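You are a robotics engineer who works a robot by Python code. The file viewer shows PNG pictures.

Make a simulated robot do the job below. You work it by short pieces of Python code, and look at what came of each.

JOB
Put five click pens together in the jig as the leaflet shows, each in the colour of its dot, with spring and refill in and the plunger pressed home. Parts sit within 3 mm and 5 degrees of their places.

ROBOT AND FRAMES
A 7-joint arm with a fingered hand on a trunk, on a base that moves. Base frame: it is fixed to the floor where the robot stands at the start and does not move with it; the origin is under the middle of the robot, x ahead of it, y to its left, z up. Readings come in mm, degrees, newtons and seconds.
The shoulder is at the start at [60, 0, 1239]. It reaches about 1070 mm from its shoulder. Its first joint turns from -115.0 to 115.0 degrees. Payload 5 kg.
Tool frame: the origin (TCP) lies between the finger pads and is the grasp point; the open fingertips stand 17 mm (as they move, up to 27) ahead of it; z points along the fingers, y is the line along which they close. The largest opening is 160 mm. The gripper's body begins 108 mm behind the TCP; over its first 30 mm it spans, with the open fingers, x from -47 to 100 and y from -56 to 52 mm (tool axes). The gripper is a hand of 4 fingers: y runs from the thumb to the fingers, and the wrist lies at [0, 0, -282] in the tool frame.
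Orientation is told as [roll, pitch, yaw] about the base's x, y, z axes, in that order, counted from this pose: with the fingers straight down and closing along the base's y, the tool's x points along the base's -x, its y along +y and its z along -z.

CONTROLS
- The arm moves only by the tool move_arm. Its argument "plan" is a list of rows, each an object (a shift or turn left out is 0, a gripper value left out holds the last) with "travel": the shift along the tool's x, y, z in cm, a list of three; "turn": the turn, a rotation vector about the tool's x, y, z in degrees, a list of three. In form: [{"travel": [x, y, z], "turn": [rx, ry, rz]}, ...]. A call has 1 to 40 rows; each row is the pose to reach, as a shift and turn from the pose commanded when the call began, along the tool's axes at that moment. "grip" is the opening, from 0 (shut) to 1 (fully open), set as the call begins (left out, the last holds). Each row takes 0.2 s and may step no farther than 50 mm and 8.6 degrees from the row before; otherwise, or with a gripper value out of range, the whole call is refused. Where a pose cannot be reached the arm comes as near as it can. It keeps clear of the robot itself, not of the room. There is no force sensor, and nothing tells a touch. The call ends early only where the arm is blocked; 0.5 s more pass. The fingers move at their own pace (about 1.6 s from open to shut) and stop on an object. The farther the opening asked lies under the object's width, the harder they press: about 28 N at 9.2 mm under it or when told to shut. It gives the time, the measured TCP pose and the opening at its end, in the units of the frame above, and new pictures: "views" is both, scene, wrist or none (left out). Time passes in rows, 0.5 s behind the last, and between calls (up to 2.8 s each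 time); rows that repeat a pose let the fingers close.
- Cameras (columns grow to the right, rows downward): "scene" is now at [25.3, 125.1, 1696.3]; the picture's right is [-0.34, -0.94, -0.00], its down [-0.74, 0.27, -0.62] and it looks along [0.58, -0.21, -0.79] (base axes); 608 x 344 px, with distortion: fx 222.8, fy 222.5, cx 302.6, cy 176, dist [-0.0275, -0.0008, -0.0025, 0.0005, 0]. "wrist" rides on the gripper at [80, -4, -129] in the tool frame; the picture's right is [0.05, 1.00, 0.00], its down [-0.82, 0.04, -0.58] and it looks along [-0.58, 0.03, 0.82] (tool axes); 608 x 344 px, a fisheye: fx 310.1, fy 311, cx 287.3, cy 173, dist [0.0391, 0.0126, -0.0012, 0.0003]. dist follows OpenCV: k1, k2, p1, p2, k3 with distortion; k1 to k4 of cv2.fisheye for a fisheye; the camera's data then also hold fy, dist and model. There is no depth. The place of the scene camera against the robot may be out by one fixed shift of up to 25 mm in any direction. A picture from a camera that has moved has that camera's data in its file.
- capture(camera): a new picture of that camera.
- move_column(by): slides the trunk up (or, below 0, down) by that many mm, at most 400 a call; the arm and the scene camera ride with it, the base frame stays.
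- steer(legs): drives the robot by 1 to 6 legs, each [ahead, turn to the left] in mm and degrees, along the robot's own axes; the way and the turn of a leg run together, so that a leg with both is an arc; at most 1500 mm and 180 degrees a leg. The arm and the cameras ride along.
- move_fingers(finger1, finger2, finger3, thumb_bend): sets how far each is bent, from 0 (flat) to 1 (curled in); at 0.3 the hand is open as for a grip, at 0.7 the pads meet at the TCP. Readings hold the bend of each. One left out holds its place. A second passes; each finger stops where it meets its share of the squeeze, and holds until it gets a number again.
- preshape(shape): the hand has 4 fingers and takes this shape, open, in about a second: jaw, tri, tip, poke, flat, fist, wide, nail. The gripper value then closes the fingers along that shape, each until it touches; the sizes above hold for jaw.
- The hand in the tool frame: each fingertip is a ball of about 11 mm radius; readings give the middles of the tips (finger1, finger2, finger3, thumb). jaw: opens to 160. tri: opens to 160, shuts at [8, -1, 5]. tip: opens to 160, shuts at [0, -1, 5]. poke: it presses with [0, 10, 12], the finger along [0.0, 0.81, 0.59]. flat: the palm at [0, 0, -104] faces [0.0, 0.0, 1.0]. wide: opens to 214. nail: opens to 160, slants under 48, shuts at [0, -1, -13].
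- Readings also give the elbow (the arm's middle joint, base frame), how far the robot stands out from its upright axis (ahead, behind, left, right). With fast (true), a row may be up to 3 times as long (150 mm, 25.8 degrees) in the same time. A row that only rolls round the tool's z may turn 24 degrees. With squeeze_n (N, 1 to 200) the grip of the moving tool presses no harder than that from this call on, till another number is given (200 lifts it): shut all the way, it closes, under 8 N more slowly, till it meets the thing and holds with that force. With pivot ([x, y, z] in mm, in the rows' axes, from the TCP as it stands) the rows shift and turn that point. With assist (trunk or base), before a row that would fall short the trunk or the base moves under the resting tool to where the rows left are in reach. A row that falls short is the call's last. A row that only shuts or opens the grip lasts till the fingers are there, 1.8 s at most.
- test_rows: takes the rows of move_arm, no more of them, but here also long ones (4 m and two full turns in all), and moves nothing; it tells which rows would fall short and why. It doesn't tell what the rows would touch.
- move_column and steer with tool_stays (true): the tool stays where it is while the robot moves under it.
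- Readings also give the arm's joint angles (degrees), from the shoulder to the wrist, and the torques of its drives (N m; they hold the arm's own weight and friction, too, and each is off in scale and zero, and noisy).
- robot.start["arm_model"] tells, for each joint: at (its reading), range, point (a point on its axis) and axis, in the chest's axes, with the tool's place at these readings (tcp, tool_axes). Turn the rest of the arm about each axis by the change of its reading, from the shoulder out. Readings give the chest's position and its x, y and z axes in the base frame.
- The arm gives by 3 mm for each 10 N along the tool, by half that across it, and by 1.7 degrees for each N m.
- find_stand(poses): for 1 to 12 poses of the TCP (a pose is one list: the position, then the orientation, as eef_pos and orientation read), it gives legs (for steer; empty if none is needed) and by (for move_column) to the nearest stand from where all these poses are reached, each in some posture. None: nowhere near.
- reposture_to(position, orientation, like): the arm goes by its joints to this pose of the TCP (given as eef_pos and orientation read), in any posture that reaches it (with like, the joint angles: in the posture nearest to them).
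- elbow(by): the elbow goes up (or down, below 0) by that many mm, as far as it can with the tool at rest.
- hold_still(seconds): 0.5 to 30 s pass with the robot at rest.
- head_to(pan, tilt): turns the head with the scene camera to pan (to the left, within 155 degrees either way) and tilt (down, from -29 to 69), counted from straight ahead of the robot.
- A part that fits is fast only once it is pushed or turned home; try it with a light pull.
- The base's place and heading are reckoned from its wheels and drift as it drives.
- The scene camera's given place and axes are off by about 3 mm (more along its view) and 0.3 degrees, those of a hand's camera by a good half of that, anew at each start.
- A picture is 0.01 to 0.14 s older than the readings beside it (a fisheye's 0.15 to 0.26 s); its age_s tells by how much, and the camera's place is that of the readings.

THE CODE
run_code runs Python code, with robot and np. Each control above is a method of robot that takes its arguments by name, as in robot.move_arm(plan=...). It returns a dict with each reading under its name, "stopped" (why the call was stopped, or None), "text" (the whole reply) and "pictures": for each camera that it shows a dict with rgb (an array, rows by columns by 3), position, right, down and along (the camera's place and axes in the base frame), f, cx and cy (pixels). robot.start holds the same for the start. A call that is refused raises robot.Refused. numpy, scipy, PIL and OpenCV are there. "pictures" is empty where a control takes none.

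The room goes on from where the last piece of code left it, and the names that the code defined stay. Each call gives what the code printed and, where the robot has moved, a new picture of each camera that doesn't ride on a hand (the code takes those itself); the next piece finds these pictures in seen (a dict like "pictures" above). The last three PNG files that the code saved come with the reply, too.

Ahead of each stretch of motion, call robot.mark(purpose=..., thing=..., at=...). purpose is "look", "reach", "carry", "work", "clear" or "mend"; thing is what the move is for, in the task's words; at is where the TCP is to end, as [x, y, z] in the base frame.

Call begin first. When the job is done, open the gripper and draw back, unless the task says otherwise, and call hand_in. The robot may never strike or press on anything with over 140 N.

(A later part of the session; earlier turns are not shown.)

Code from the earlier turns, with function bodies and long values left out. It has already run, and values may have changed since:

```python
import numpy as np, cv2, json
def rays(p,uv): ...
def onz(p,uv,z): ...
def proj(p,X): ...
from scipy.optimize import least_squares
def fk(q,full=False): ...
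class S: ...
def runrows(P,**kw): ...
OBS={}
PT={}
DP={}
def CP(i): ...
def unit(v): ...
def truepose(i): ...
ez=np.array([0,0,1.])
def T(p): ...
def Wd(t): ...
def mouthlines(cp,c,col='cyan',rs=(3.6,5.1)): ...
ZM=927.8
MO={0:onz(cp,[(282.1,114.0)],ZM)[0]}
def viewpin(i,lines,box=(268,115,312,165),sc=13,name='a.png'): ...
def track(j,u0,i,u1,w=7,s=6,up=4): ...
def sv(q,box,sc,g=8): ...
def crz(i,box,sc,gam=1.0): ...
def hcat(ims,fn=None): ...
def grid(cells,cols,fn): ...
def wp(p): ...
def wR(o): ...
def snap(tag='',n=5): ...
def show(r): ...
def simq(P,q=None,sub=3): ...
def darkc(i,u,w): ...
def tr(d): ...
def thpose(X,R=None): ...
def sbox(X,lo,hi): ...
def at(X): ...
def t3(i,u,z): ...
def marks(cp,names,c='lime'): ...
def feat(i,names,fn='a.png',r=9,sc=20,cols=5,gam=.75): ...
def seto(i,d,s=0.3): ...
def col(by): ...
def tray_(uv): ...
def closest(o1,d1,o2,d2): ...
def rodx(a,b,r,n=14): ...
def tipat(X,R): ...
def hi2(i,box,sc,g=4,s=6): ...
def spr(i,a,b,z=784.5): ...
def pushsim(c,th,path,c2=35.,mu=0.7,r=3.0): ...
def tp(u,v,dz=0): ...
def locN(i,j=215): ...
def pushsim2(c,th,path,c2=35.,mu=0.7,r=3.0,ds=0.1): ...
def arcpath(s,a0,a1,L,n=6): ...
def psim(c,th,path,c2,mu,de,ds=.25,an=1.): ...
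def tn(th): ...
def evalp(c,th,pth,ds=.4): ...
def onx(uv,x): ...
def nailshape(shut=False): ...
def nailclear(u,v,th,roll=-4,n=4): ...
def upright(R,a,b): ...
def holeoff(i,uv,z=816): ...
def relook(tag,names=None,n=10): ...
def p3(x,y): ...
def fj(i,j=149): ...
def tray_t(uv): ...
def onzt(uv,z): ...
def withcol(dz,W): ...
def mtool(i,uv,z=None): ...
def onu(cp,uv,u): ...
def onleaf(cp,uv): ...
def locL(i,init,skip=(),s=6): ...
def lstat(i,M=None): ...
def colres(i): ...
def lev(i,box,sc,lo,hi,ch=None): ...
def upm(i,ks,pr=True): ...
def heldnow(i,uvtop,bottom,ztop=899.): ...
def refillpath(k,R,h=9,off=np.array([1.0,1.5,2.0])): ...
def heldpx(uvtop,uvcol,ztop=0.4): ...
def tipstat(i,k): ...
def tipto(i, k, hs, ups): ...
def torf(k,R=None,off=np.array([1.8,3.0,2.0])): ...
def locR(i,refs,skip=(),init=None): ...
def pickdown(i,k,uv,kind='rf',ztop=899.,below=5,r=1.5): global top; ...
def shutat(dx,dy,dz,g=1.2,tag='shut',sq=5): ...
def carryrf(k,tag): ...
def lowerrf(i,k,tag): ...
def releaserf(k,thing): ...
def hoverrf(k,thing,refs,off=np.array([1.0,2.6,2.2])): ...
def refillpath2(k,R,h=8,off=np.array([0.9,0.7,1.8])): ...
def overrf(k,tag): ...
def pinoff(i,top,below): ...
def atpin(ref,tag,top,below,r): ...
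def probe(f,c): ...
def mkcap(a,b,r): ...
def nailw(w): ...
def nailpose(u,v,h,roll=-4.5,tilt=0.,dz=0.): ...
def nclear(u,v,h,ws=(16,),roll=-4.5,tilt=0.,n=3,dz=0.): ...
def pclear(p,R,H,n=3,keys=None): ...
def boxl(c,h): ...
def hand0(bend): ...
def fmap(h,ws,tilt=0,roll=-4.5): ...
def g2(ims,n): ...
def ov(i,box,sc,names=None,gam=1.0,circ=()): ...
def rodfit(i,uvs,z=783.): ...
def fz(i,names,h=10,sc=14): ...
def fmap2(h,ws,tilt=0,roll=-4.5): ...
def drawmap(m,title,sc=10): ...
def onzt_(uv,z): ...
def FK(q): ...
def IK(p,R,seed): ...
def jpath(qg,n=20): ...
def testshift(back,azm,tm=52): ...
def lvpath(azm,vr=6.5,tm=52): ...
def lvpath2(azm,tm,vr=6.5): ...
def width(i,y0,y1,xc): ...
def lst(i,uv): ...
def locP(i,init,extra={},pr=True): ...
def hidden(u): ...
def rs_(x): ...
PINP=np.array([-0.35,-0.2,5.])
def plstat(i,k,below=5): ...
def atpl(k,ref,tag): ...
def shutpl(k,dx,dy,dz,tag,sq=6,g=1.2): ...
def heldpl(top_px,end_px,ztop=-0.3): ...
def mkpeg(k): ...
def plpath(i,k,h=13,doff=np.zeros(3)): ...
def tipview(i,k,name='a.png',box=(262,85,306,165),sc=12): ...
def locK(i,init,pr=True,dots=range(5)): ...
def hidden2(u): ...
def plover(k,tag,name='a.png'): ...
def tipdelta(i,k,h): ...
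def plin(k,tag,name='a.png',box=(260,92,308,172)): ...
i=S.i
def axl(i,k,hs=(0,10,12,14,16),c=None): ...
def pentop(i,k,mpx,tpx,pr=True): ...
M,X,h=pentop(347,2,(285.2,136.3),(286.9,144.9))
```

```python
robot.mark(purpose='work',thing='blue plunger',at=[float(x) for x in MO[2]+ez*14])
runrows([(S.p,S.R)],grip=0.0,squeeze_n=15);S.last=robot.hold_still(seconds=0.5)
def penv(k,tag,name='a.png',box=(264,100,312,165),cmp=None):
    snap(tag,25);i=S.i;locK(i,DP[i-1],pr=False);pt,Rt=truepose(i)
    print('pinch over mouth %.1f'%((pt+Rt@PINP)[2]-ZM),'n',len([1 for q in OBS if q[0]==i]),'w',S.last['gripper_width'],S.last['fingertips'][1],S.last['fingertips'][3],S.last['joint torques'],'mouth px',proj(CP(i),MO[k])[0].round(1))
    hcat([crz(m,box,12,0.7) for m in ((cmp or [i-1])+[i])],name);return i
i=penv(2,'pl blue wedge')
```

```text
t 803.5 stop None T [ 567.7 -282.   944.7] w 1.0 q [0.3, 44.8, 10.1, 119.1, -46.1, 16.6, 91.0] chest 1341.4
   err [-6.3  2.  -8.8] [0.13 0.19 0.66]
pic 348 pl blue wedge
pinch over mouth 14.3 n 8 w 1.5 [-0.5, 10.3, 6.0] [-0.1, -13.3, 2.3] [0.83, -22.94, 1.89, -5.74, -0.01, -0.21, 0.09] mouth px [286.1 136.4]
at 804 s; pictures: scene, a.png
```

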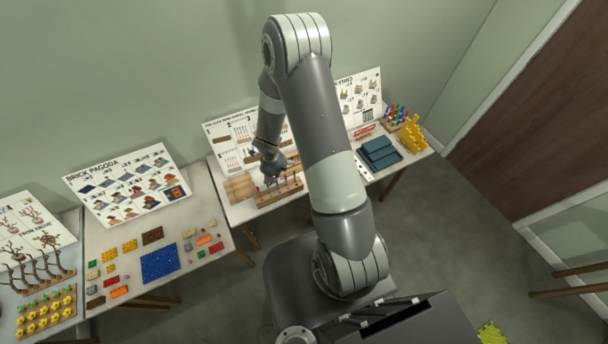

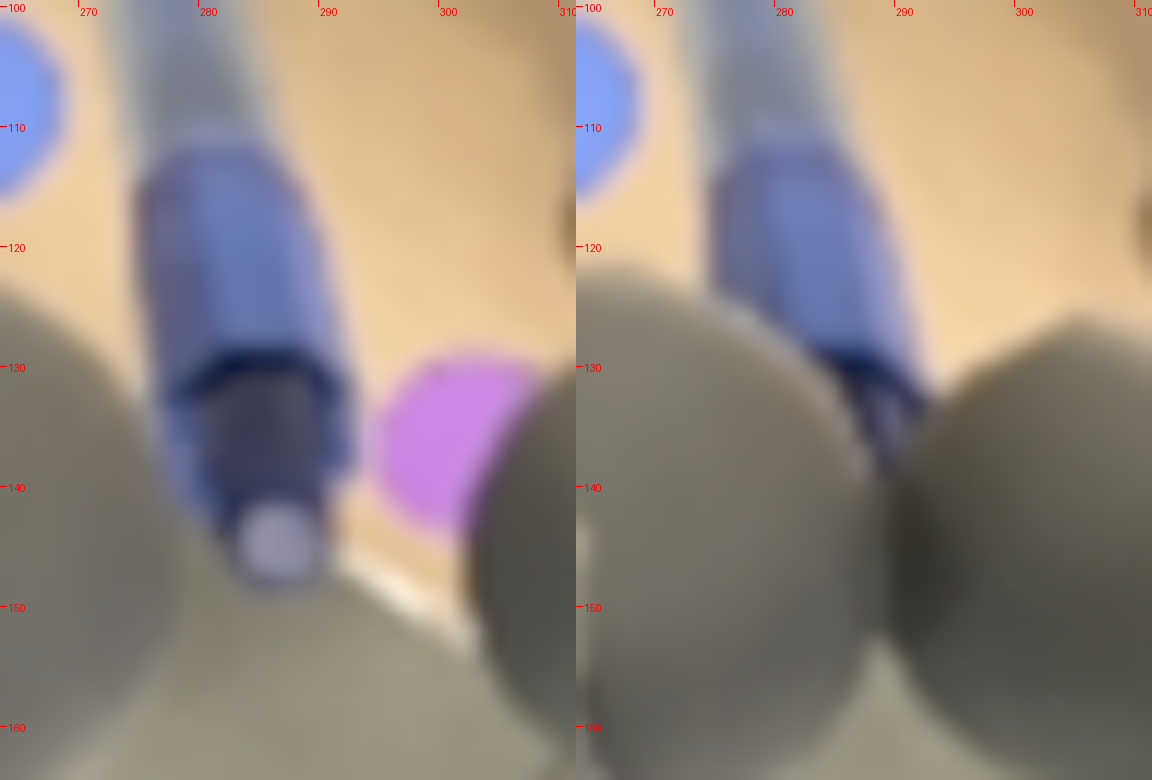

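```python
TQ0=np.array(S.last['joint torques'])
col(-6);S.last=robot.hold_still(seconds=0.5)
i=penv(2,'pl blue press a')
def force():
    q=np.array(S.last['joint angles'],float);pp,RR,ax,pt=fk(q,True);J=np.cross(ax,pp-pt)/1000
    return J[:,2].round(2),np.linalg.lstsq(J,-(np.array(S.last['joint torques'])-TQ0),rcond=None)[0].round(1)
print(force())
```

```text
t 804.8 stop None T [ 566.4 -283.   939.8] w 1.5 q [0.1, 44.7, 9.9, 119.2, -45.5, 16.6, 90.4] chest 1333.5
   err [-7.4  0.8 -7.7] [0.13 0.05 0.66]
pic 349 pl blue press a
pinch over mouth 9.0 n 8 w 1.5 [-0.5, 10.3, 6.0] [-0.1, -13.3, 2.3] [0.24, -21.4, 1.84, -5.2, -0.07, -0.19, 0.07] mouth px [286.9 140.8]
(array([ 0.  , -0.47,  0.04, -0.18, -0.01, -0.01,  0.  ]), array([ 0. , -0.5,  3.3]))
at 805 s; pictures: scene, a.png
```

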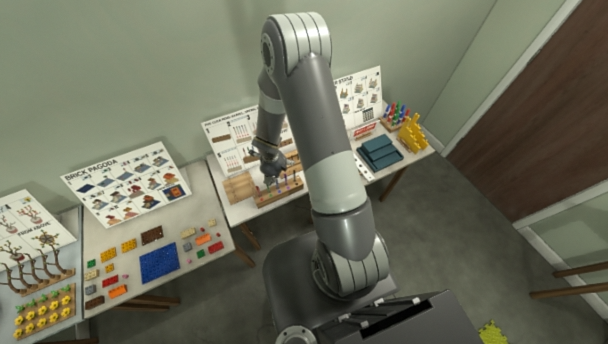

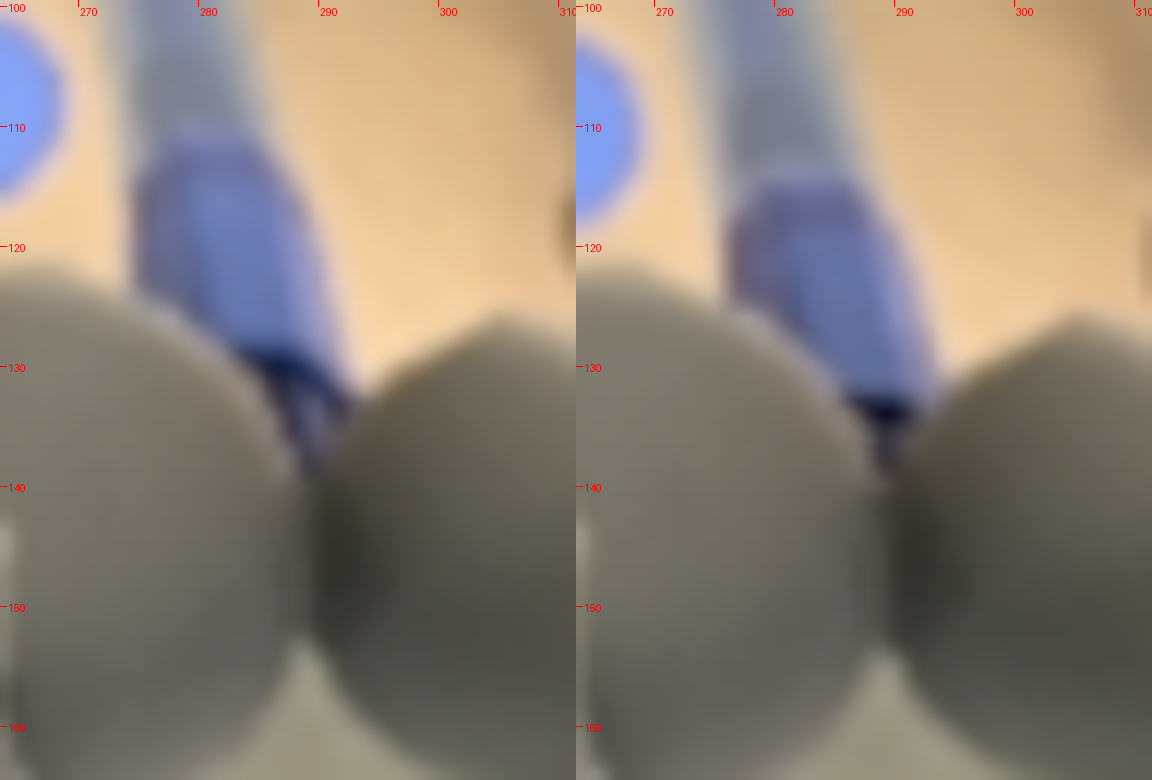

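```python
col(12);S.last=robot.hold_still(seconds=0.5)
i=penv(2,'pl blue pull b',cmp=[348,349]);print(force())
```

```text
t 806.2 stop None T [ 567.5 -283.2  951.1] w 1.5 q [0.2, 44.9, 10.0, 119.0, -45.6, 16.7, 90.4] chest 1346.3
   err [-6.3  0.8 -8.4] [0.06 0.12 0.66]
pic 350 pl blue pull b
pinch over mouth 20.3 n 7 w 1.5 [-0.5, 10.3, 6.0] [-0.1, -13.3, 2.3] [1.23, -21.67, 1.48, -5.95, -0.11, -0.22, 0.13] mouth px [283.7 132.8]
(array([ 0.  , -0.47,  0.04, -0.18, -0.01, -0.01,  0.  ]), array([-1.4,  0.5,  3.8]))
at 807 s; pictures: scene, a.png
```

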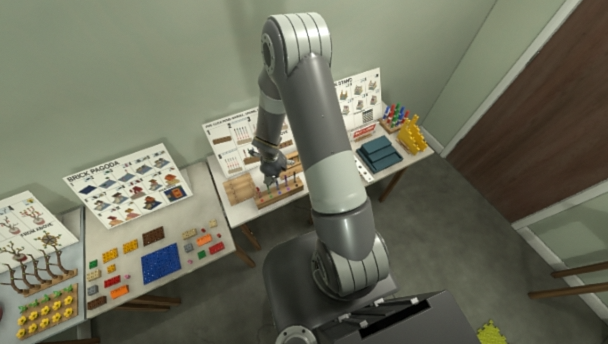

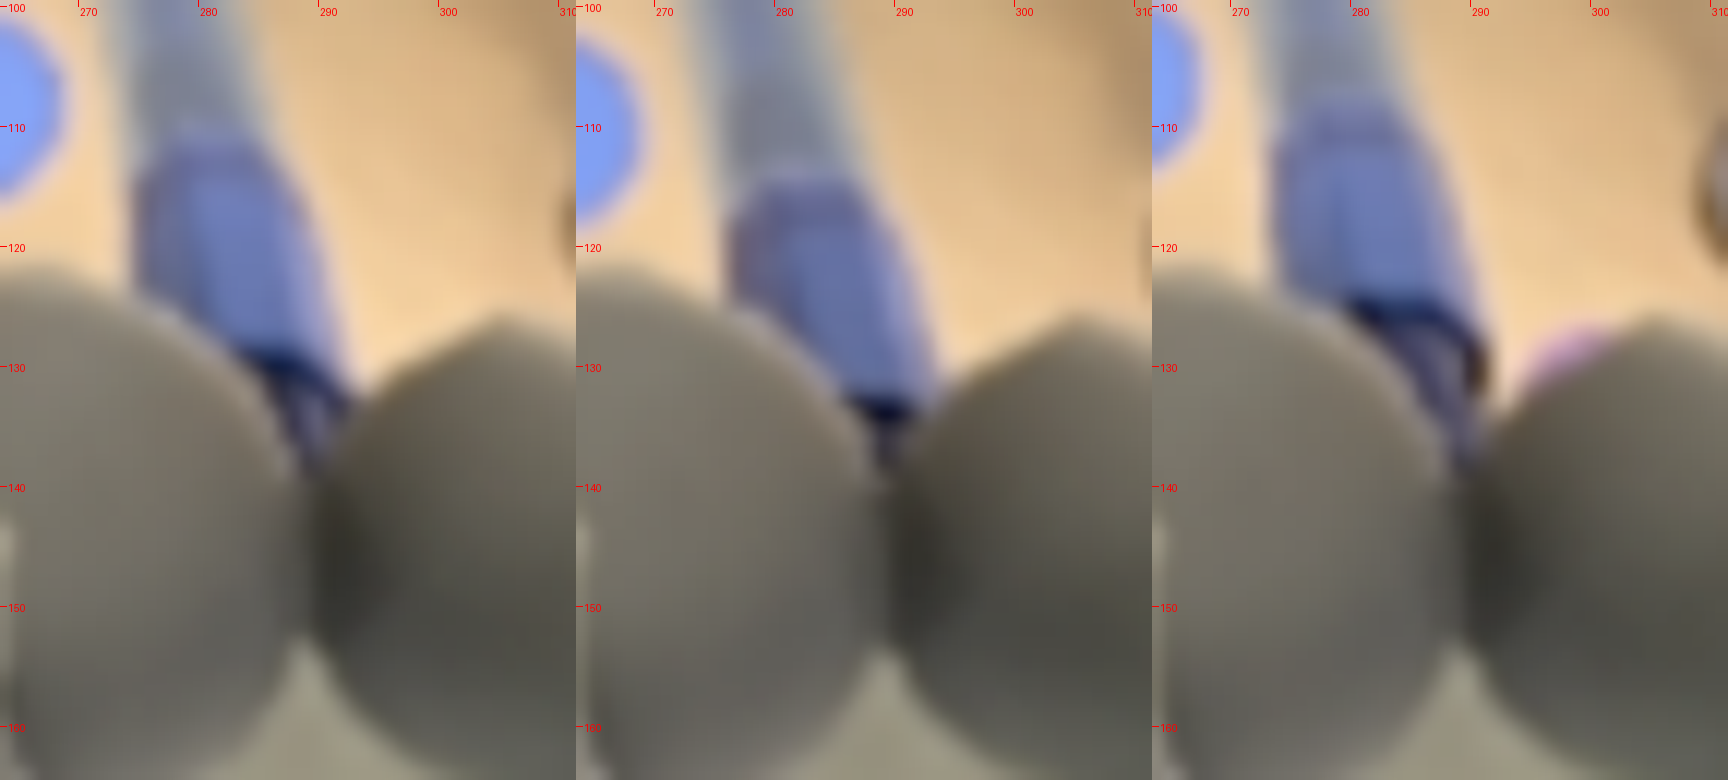

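```python
def onleaf(i,uv):
    cp=CP(i);o=T(cp['position']);d=T(cp['position']+rays(cp,np.array([uv],float))[0]*100)-o
    t=(776+0.577*(o[2]-781)-o[0])/(d[0]-0.577*d[2]);return o+d*t
DP[329]=DP[327].copy() if 327 in DP else np.zeros(6)
for uv in ((177,86),(179,127),(249,89),(251,128)): print(onleaf(329,uv).round(1))
Xc=Wd(onleaf(329,(214,95)));out=[]
for j,p in enumerate(S.pics):
    try:
        cp=CP(j);v=Xc-cp['position'];dist=np.linalg.norm(v)
        if v@cp['along']<=0: continue
        u=proj(cp,Xc)[0]
        if 10<u[0]<598 and 10<u[1]<334:
            n=unit(Wd([-1,0,0.577])-Wd([0,0,0]));out.append((round(dist/np.sqrt(max(abs(unit(v)@n),.05))),round(dist),j,p['tag'],u.round().tolist()))
    except Exception as e: pass
for o in sorted(out)[:25]: print(o)
```

```text
[ 838.5 -210.1  889.3]
[ 811.9 -209.   843.3]
[ 833.  -303.7  879.8]
[ 807.2 -302.3  835. ]
(240, 237, 295, 'thumb flat', [328.0, 297.0])
(241, 238, 293, 'thumb on refill', [361.0, 313.0])
(242, 236, 294, 'drag half', [336.0, 334.0])
(244, 241, 292, 'thumb low over refill', [356.0, 305.0])
(248, 247, 2, 'leaflet close', [284.0, 18.0])
(249, 248, 3, 'leaflet close rest', [284.0, 17.0])
(254, 251, 291, 'thumb over refill', [344.0, 296.0])
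(332, 280, 168, 'search back', [185.0, 18.0])
(397, 393, 0, 'leaflet', [256.0, 140.0])
(414, 411, 329, 'blue refill released', [214.0, 95.0])
(415, 412, 328, 'blue refill deeper', [215.0, 95.0])
(416, 411, 49, 'look dropped 2', [265.0, 18.0])
(417, 415, 327, 'blue refill tip in', [215.0, 100.0])
(418, 404, 17, 'blue released', [270.0, 18.0])
(418, 405, 14, 'blue in', [270.0, 22.0])
(419, 404, 15, 'blue seated', [271.0, 18.0])
(419, 405, 16, 'blue pull', [270.0, 19.0])
(421, 419, 326, 'blue refill gap 6', [215.0, 109.0])
(424, 423, 325, 'blue refill upright', [212.0, 116.0])
(426, 404, 72, 'red at hole', [203.0, 62.0])
(426, 420, 13, 'blue over hole', [272.0, 62.0])
(427, 398, 73, 'red in', [199.0, 29.0])
(427, 398, 74, 'red released', [199.0, 29.0])
(427, 412, 81, 'purple released', [228.0, 59.0])
(428, 412, 80, 'purple in', [227.0, 58.0])
at 807 s; pictures: none, as the robot has not moved
```

```python
crz(3,(200,0,400,110),9,1.0).save('a.png')
crz(295,(240,200,440,344),9,1.0).save('b.png')
crz(0,(190,110,330,200),12,1.0).save('c.png')
```

```text
at 807 s; pictures: a.png, b.png, c.png
```

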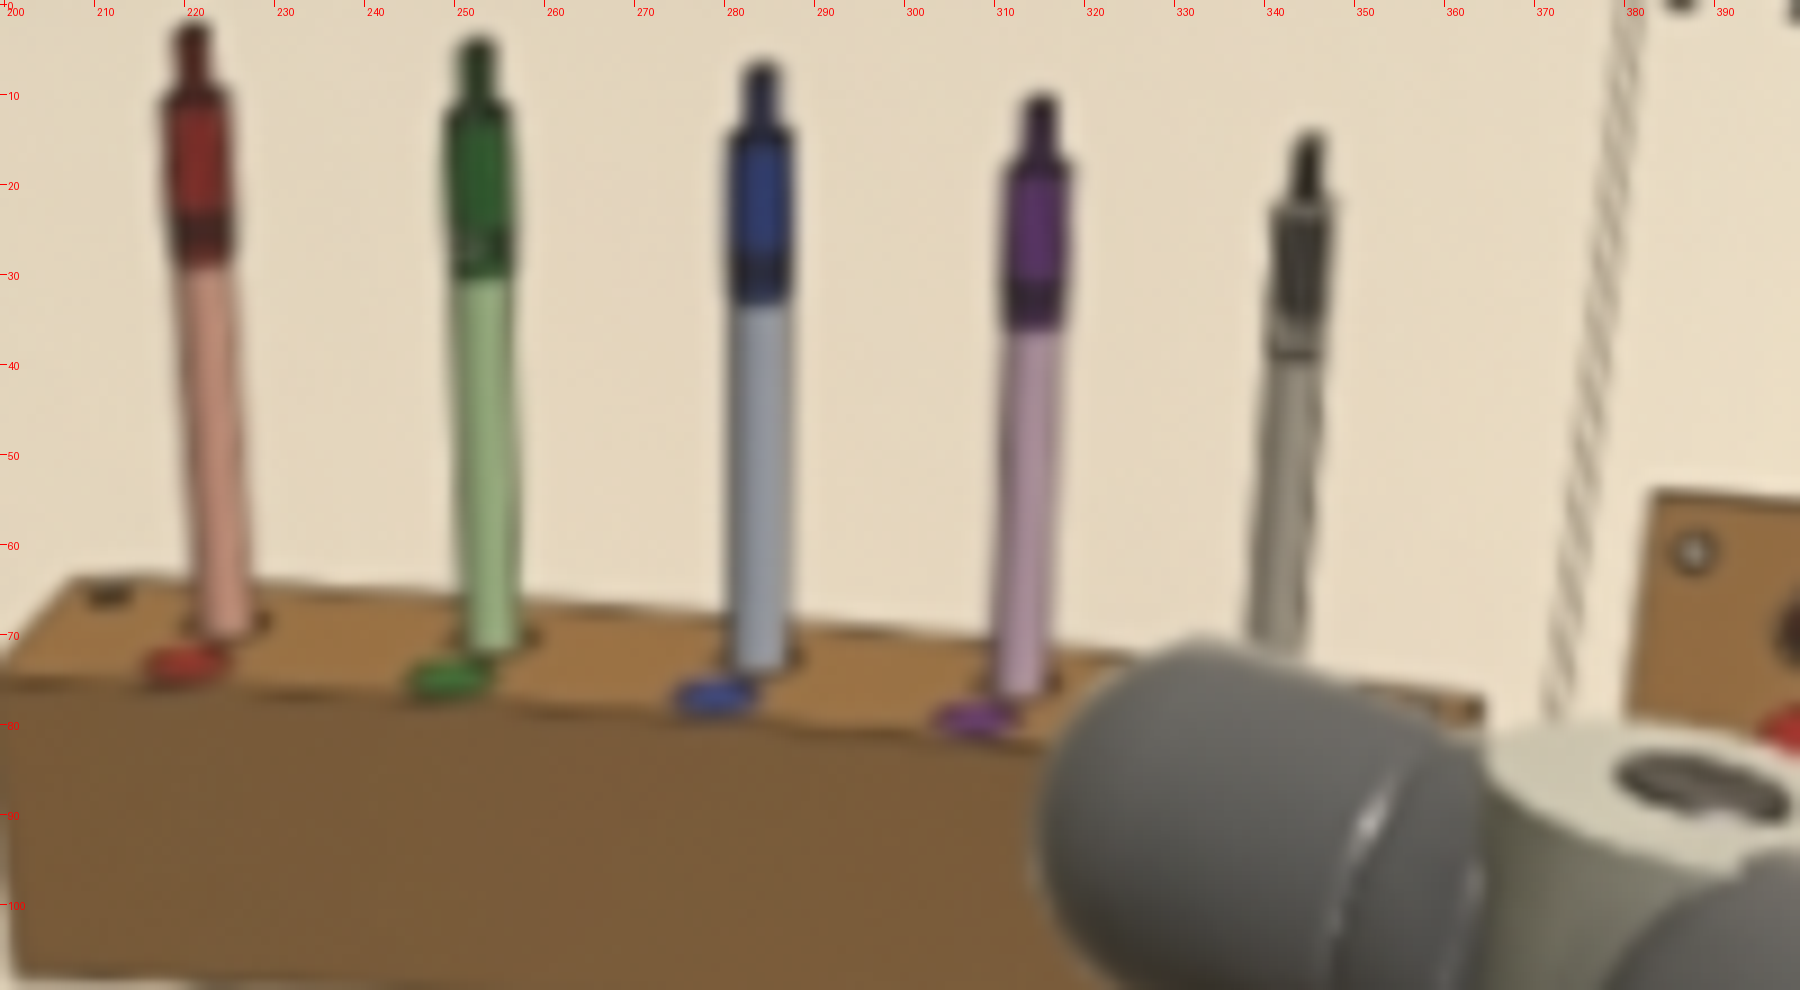

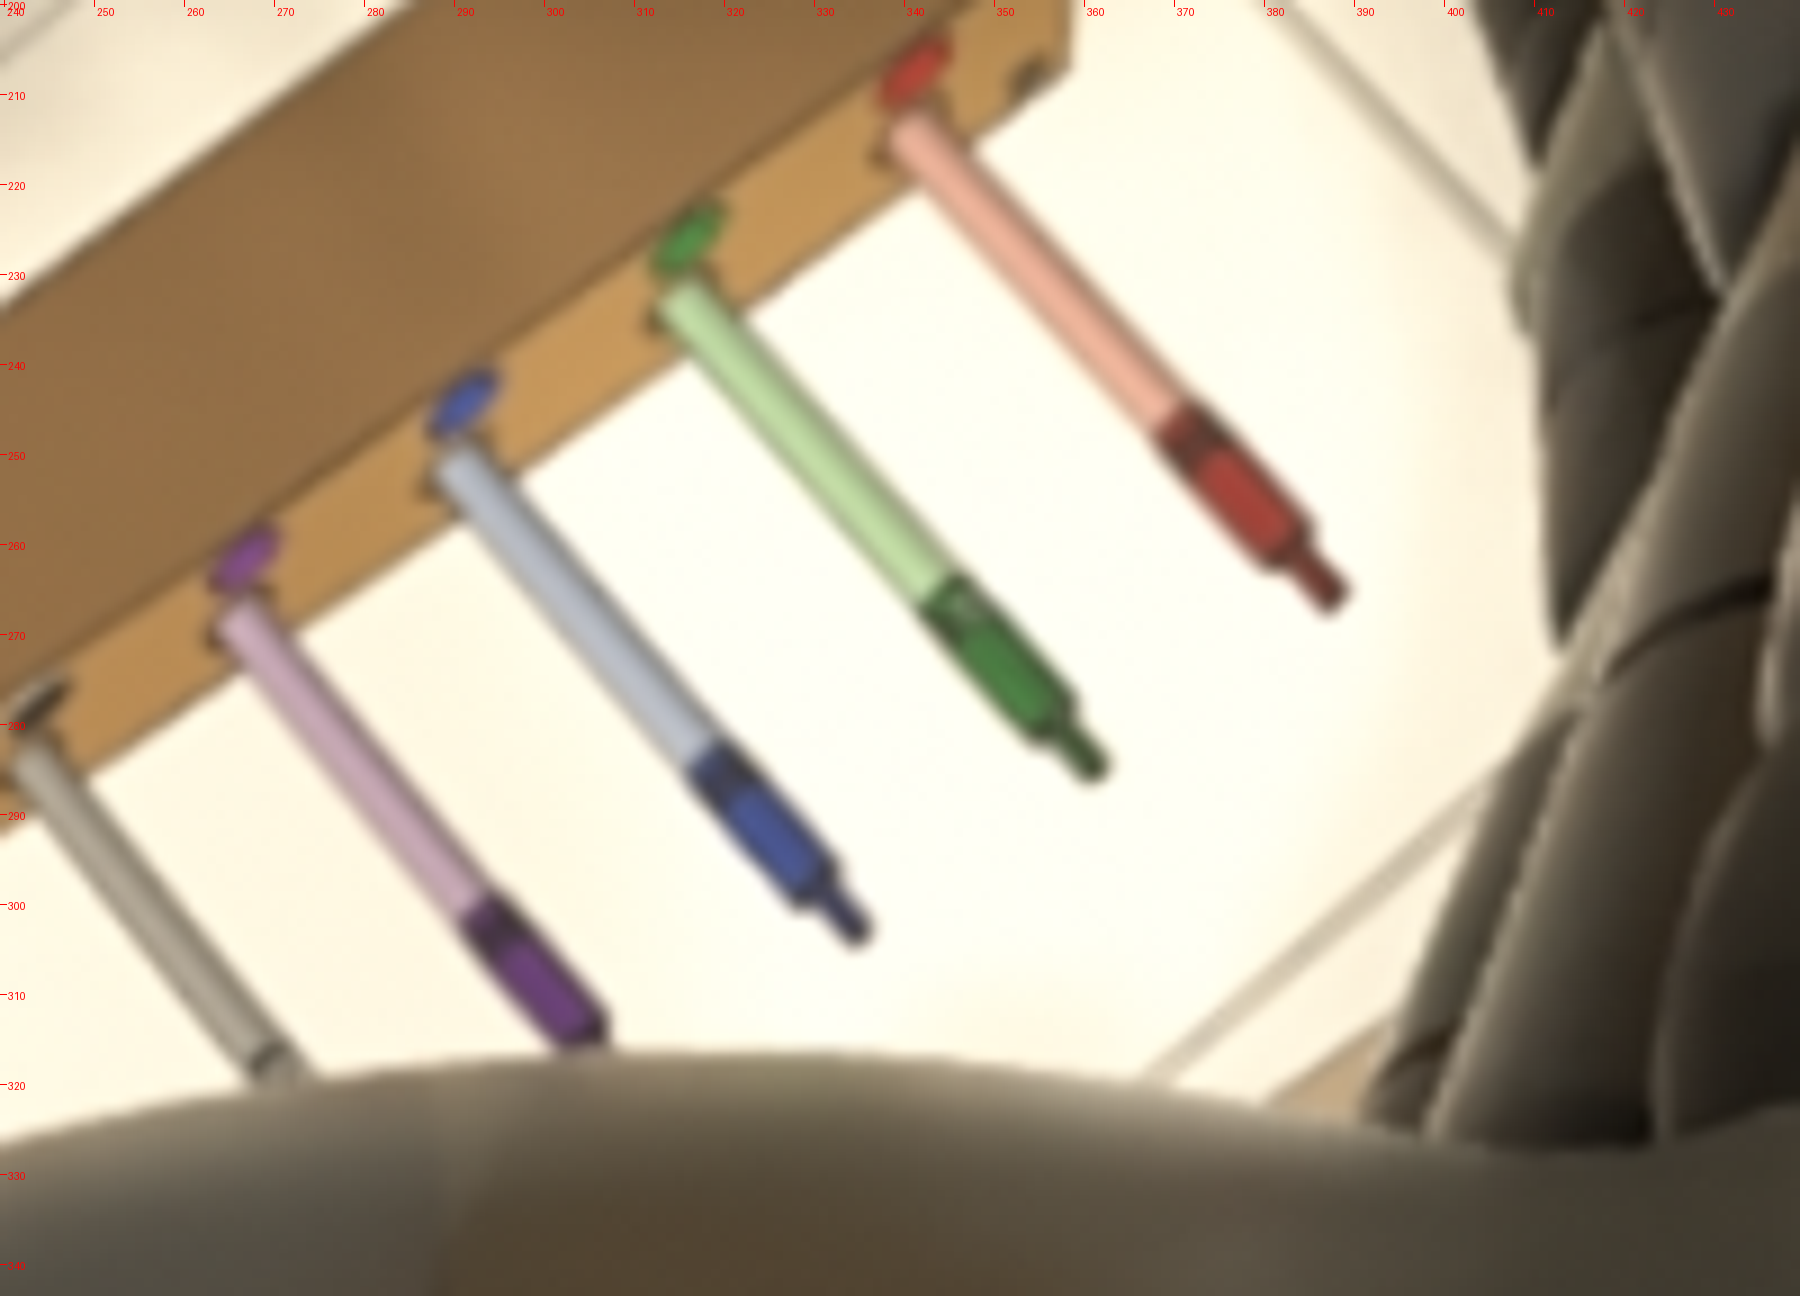

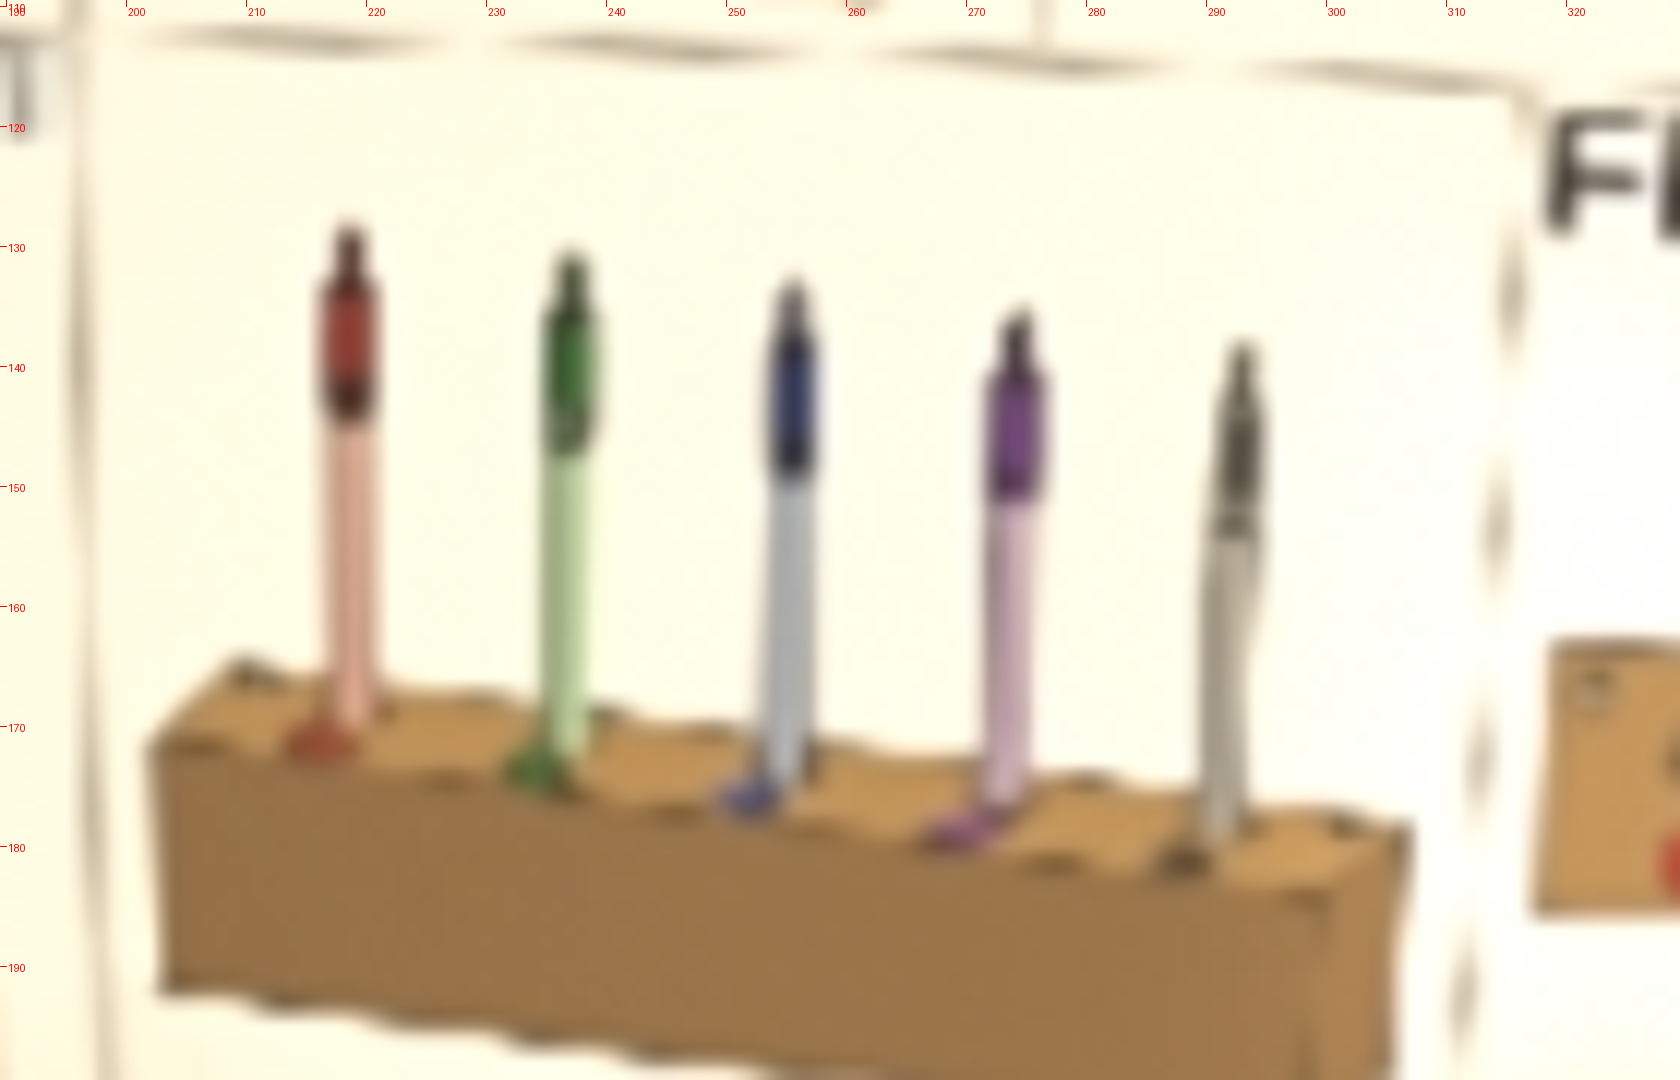

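```python
print('barrel',np.linalg.norm(PT['btip']-PT['bend']),np.linalg.norm(PT['gtip']-PT['gend']),'collar',np.linalg.norm(PT['bcol']-PT['bend']))
print('refill',np.linalg.norm(PT['bltop']-PT['bltip']),T(PT['rf0t']),T(PT['rf0b']))
r=robot.capture(camera='wrist');print(r.keys());print(r['text'][:600])
print(robot.start['text'][:3000])
```

```text
barrel 136.04161597054076 135.81894564737377 collar 28.49114143560829
refill 111.59882362360592 [ 742.23 -350.39  898.98] [ 742.36 -350.41  816.12]
dict_keys(['stopped', 'text', 'taken', 'pictures'])
taken
time: 0.0
eef_pos: [69.9, -607.5, 1080.1]
orientation: [0.0, -0.1, 0.0]
gripper_width: 159.9
shape: jaw
bend: [0.3, 0.3, 0.3, 0.3]
fingertips: [[29.2, 89.5, 6.9], [0.1, 89.7, 7.0], [-29.8, 90.5, 7.0], [0.7, -91.9, 4.7]]
joint angles: [75.5, 35.9, -19.5, 87.1, -6.1, 69.6, 152.5]
joint torques: [0.82, -24.61, -2.12, -10.5, 0.0, -0.09, 0.16]
elbow: [114.7, -251.9, 1530.2]
trunk travel left (down, up): [-848.0, 142.0]
robot x, y, heading: [-0.4, -0.4, 0.1]
stands out: [302.0, 302.0, 345.0, 716.0]
chest position: [-0.6, -0.9, 1238.5]
chest axes: [[1.0, 0.0, 0.0], [0.0, 1.0, 0.0002], [0.0, -0.0002, 1.0]]
head pan, tilt: [-20.0, 51.7]
at 807 s; pictures: none, as the robot has not moved
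```

```python
print(S.last['trunk travel left (down, up)'])
robot.mark(purpose='work',thing='blue plunger',at=[float(x) for x in MO[2]+ez*53])
col(33);S.last=robot.hold_still(seconds=0.5)
i=penv(2,'pl blue lifted',cmp=[341,350],box=(264,92,312,165))
```

```text
[-956.0, 34.0]
t 808.4 stop None T [ 566.2 -282.   983.3] w 1.5 q [0.1, 44.8, 9.9, 119.0, -45.7, 16.6, 90.6] chest 1378.6
   err [-7.7  1.7 -9.2] [0.06 0.12 0.66]
pic 351 pl blue lifted
pinch over mouth 53.2 n 7 w 1.5 [-0.5, 10.3, 6.0] [-0.1, -13.3, 2.3] [0.27, -22.03, 1.64, -5.26, -0.05, -0.07, 0.13] mouth px [280.7 111.8]
at 809 s; pictures: scene, a.png
```

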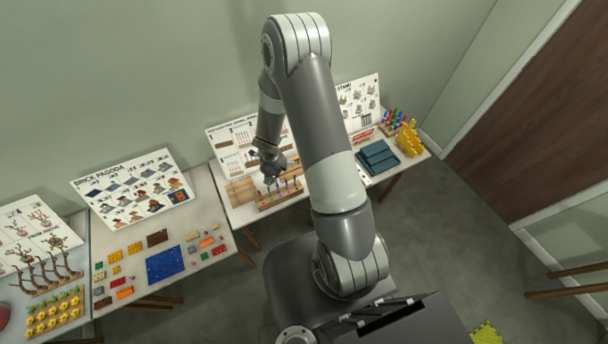

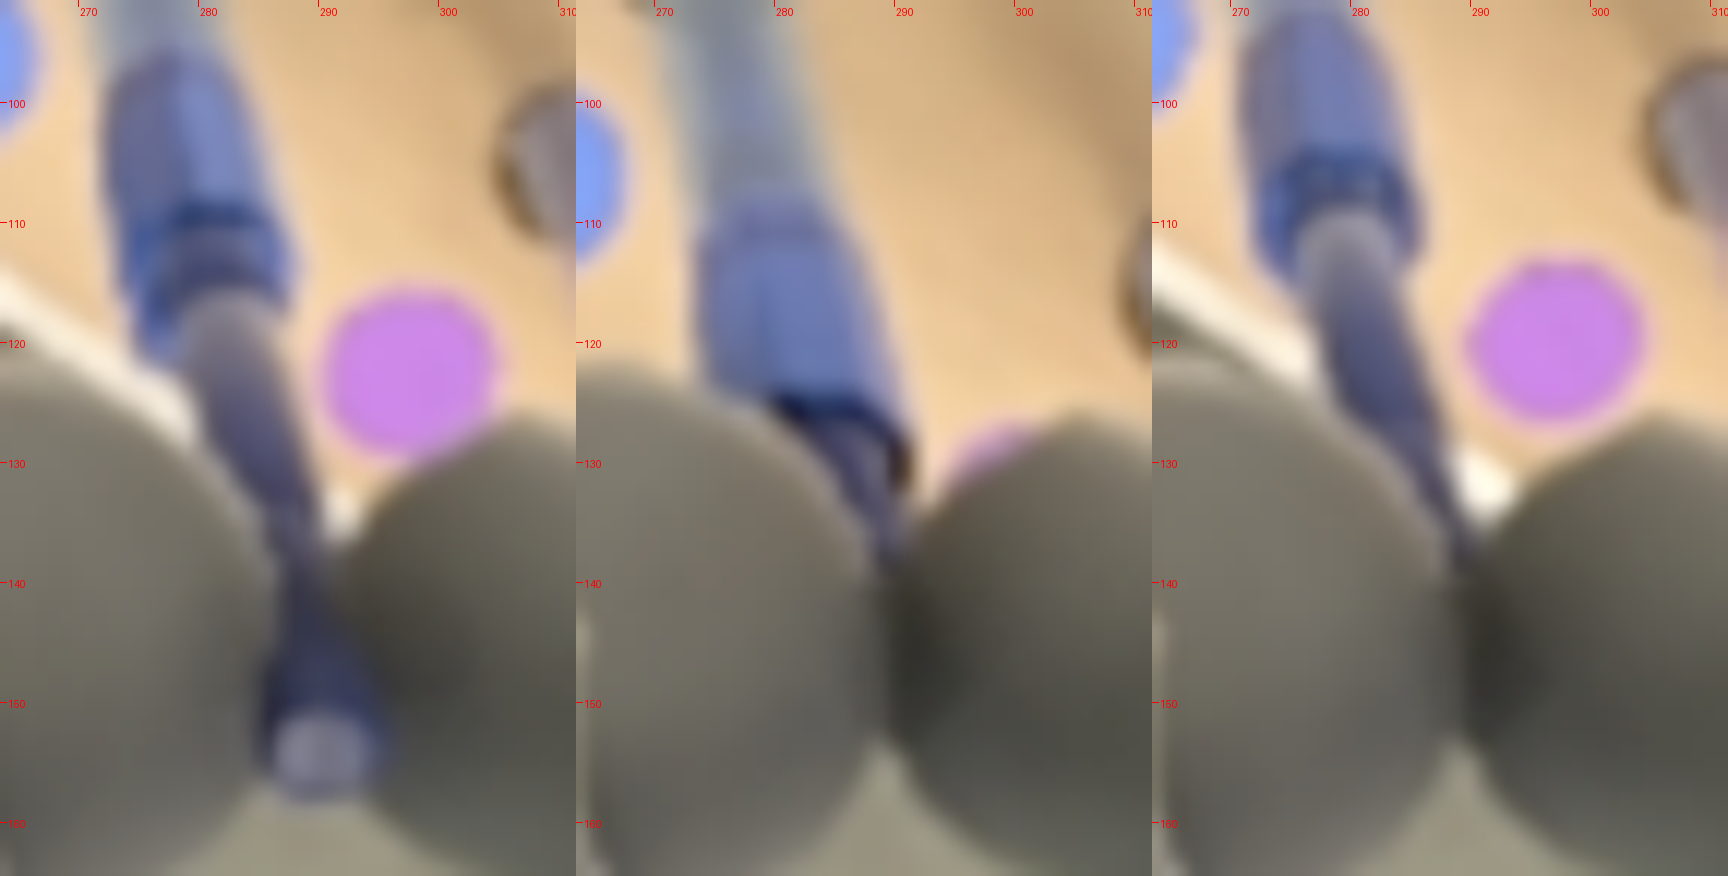

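```python
def tq(n=4):
    L=[]
    for _ in range(n): S.last=robot.hold_still(seconds=0.5);L.append(S.last['joint torques'])
    L=np.array(L);print('torque',L.mean(0).round(2),'sd',L.std(0).round(2));return L.mean(0)
robot.mark(purpose='work',thing='blue plunger',at=[float(x) for x in MO[2]+ez*14])
col(-31);TQ0=tq()
i=penv(2,'pl blue again a',cmp=[350])
```

```text
t 809.8 stop None T [ 567.5 -284.1  953.5] w 1.5 q [0.2, 44.7, 9.9, 119.1, -45.4, 16.6, 90.3] chest 1349.6
   err [-6.1 -0.1 -8. ] [0.13 0.05 0.56]
torque [  0.47 -22.2    1.2   -5.92  -0.13  -0.24   0.1 ] sd [0.44 0.13 0.15 0.57 0.01 0.05 0.11]
pic 352 pl blue again a
pinch over mouth 22.3 n 7 w 1.5 [-0.5, 10.3, 6.0] [-0.1, -13.3, 2.3] [0.9, -22.03, 1.14, -6.59, -0.14, -0.22, 0.12] mouth px [283.8 130.8]
at 812 s; pictures: scene, a.png
```

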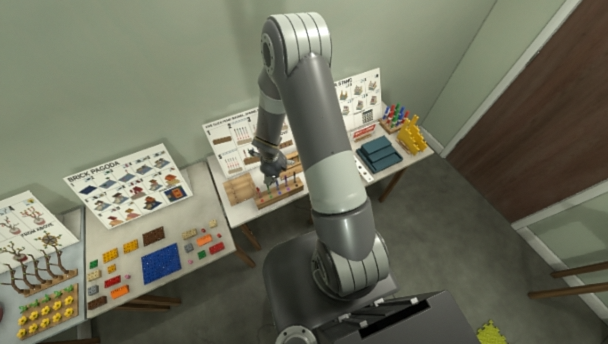

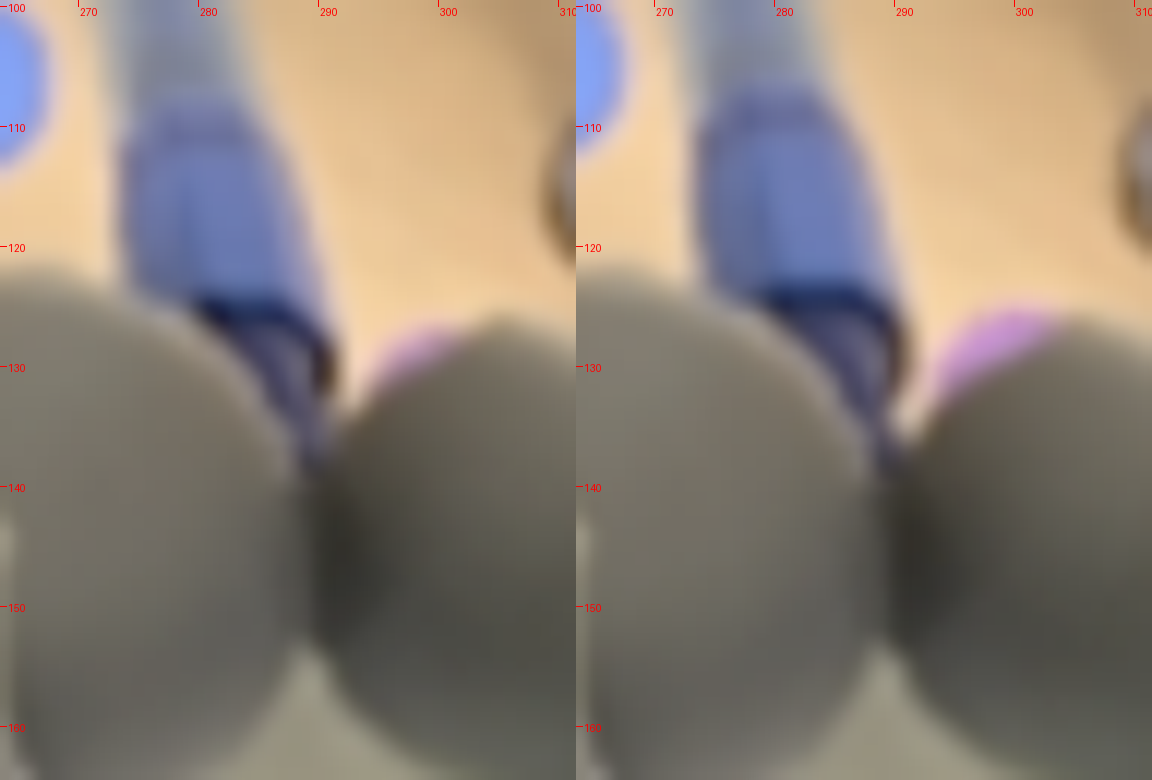

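```python
def fing(i,j):
    return [ (track(j,np.array(u,float),i,np.array(u,float),w=9,s=3,up=8)[0]-u).round(2).tolist() for u in ((232,144),(357,147),(150,184),(420,198))]
for s in (-5,-5):
    col(s);t_=tq()
    i=penv(2,'pl blue again',name='a%d.png'%S.i,cmp=[352]);print('dTQ',(t_-TQ0).round(2),'F~',round((t_-TQ0)[1]/0.47,1),'fingers',fing(i,352))
```

```text
t 813.5 stop None T [ 566.8 -282.5  948.9] w 1.5 q [0.1, 44.7, 9.8, 119.1, -45.2, 16.6, 90.1] chest 1343.5
   err [-7.1  1.3 -7.6] [-0.01  0.19  0.76]
torque [  0.52 -22.14   1.4   -5.71  -0.16  -0.23   0.14] sd [0.68 0.45 0.39 0.29 0.07 0.04 0.04]
pic 353 pl blue again
pinch over mouth 17.5 n 8 w 1.5 [-0.6, 9.3, 5.9] [-0.1, -13.3, 2.3] [-0.54, -21.59, 1.85, -5.45, -0.16, -0.17, 0.09] mouth px [284.5 134.2]
dTQ [ 0.04  0.06  0.2   0.2  -0.02  0.02  0.04] F~ 0.1 fingers [[0.0, 0.0], [0.0, 0.0], [0.0, 0.0], [0.0, 0.0]]
t 816.2 stop None T [ 567.6 -283.7  942.4] w 1.5 q [0.2, 44.9, 9.9, 119.0, -45.6, 16.6, 90.5] chest 1338.9
   err [-6.1  0.3 -9.1] [ 0.06 -0.02  0.65]
torque [  0.68 -22.21   1.2   -5.2   -0.11  -0.17   0.1 ] sd [0.28 0.23 0.46 0.21 0.05 0.04 0.06]
pic 354 pl blue again
pinch over mouth 12.2 n 8 w 1.5 [0.4, 11.0, 5.5] [-0.1, -13.3, 2.3] [1.17, -22.44, 1.85, -5.09, -0.1, -0.17, 0.11] mouth px [285.3 138.8]
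dTQ [ 0.21 -0.01  0.    0.72  0.02  0.07  0.  ] F~ -0.0 fingers [[0.0, 0.0], [0.0, 0.0], [-0.12, 0.0], [-0.12, 0.0]]
at 818 s; pictures: scene, a352.png, a353.png
```

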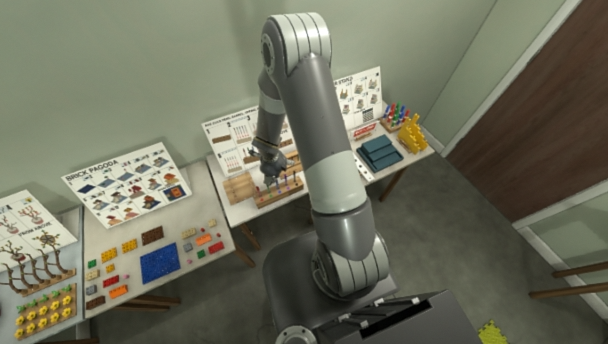

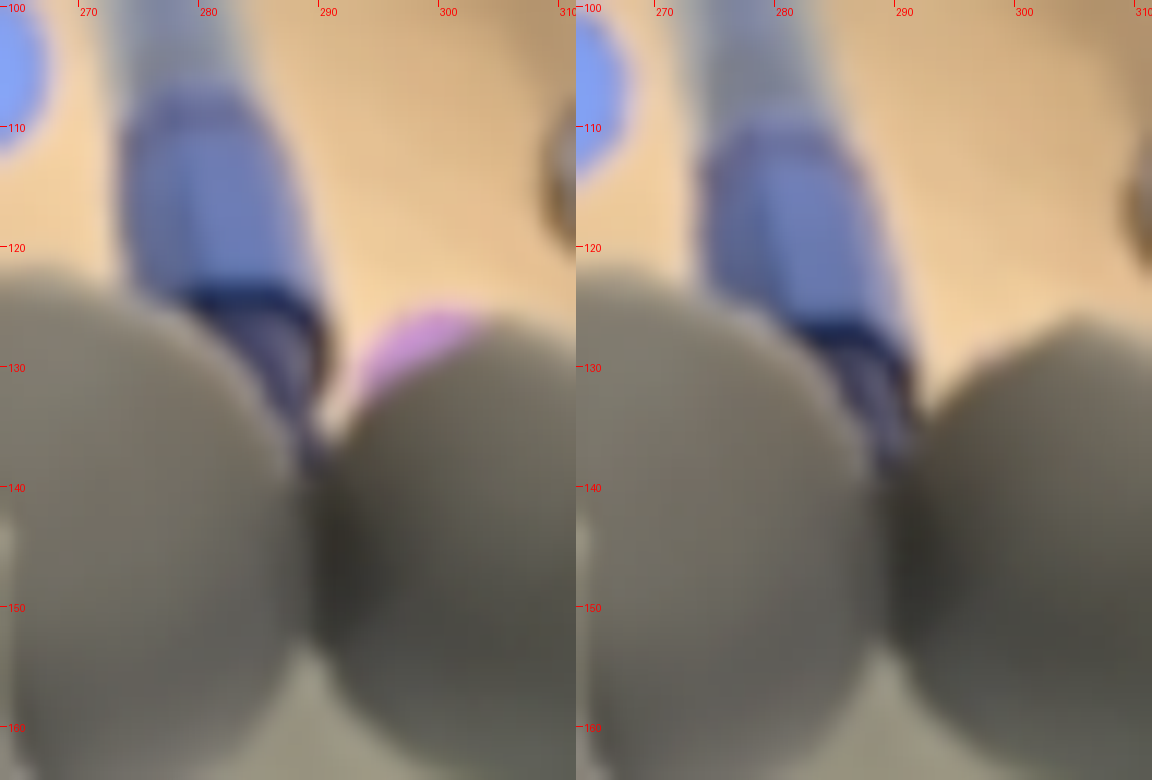

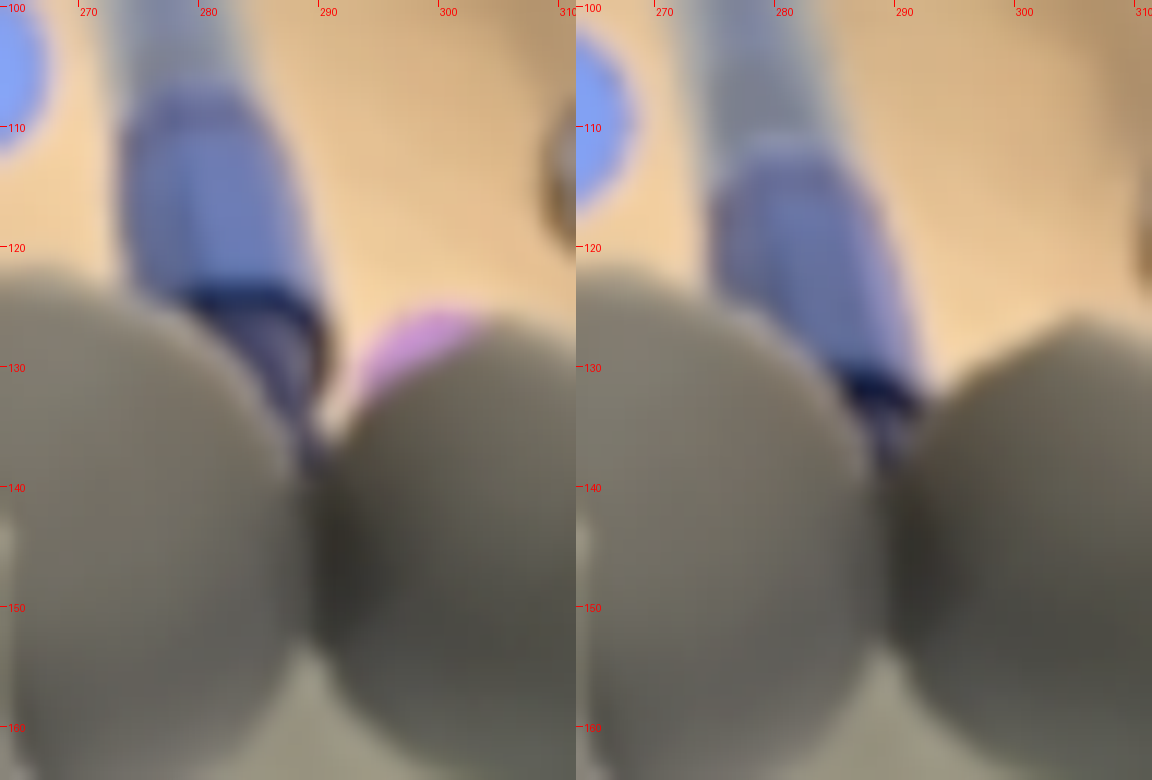

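```python
runrows([(S.p,S.R)],grip=12/160,squeeze_n=30);S.last=robot.hold_still(seconds=0.5)
snap('pl blue released 2',25);i=S.i;locK(i,DP[i-1]);print(S.last['gripper_width'],S.last['fingertips'])
hcat([crz(m,(264,95,308,160),14,0.7) for m in (347,354,i)],'a.png')
print([proj(CP(i),MO[2]+ez*h)[0].round(1) for h in (0,8,10,12,14,16)])
```

```text
t 819.6 stop None T [ 567.7 -283.7  942. ] w 12.0 q [0.2, 44.9, 9.9, 119.0, -45.6, 16.6, 90.5] chest 1338.9
   err [-6.   0.3 -9.5] [0.06 0.12 0.66]
pic 355 pl blue released 2
loc 355 [ 1.92  0.56  1.96 -0.05 -0.04  0.02] sd [0.37 0.3  0.46] res {'rscrewL': [0.2, -0.1], 'rf1b': [-0.1, -0.0], 'rf2b': [-0.1, -0.1], 'rf3b': [0.0, 0.2], 'rf4b': [0.2, -0.1], 'd0': [0.1, -0.1], 'd2': [-0.1, 0.1]}
12.4 [[30.1, 119.8, -10.6], [-0.7, 16.0, 6.3], [-29.6, 119.8, -9.6], [0.3, -19.5, 4.0]]
[array([285.3, 139. ]), array([286.6, 145.7]), array([287. , 147.4]), array([287.4, 149.2]), array([287.7, 151.1]), array([288.1, 153. ])]
at 820 s; pictures: scene, a.png
```

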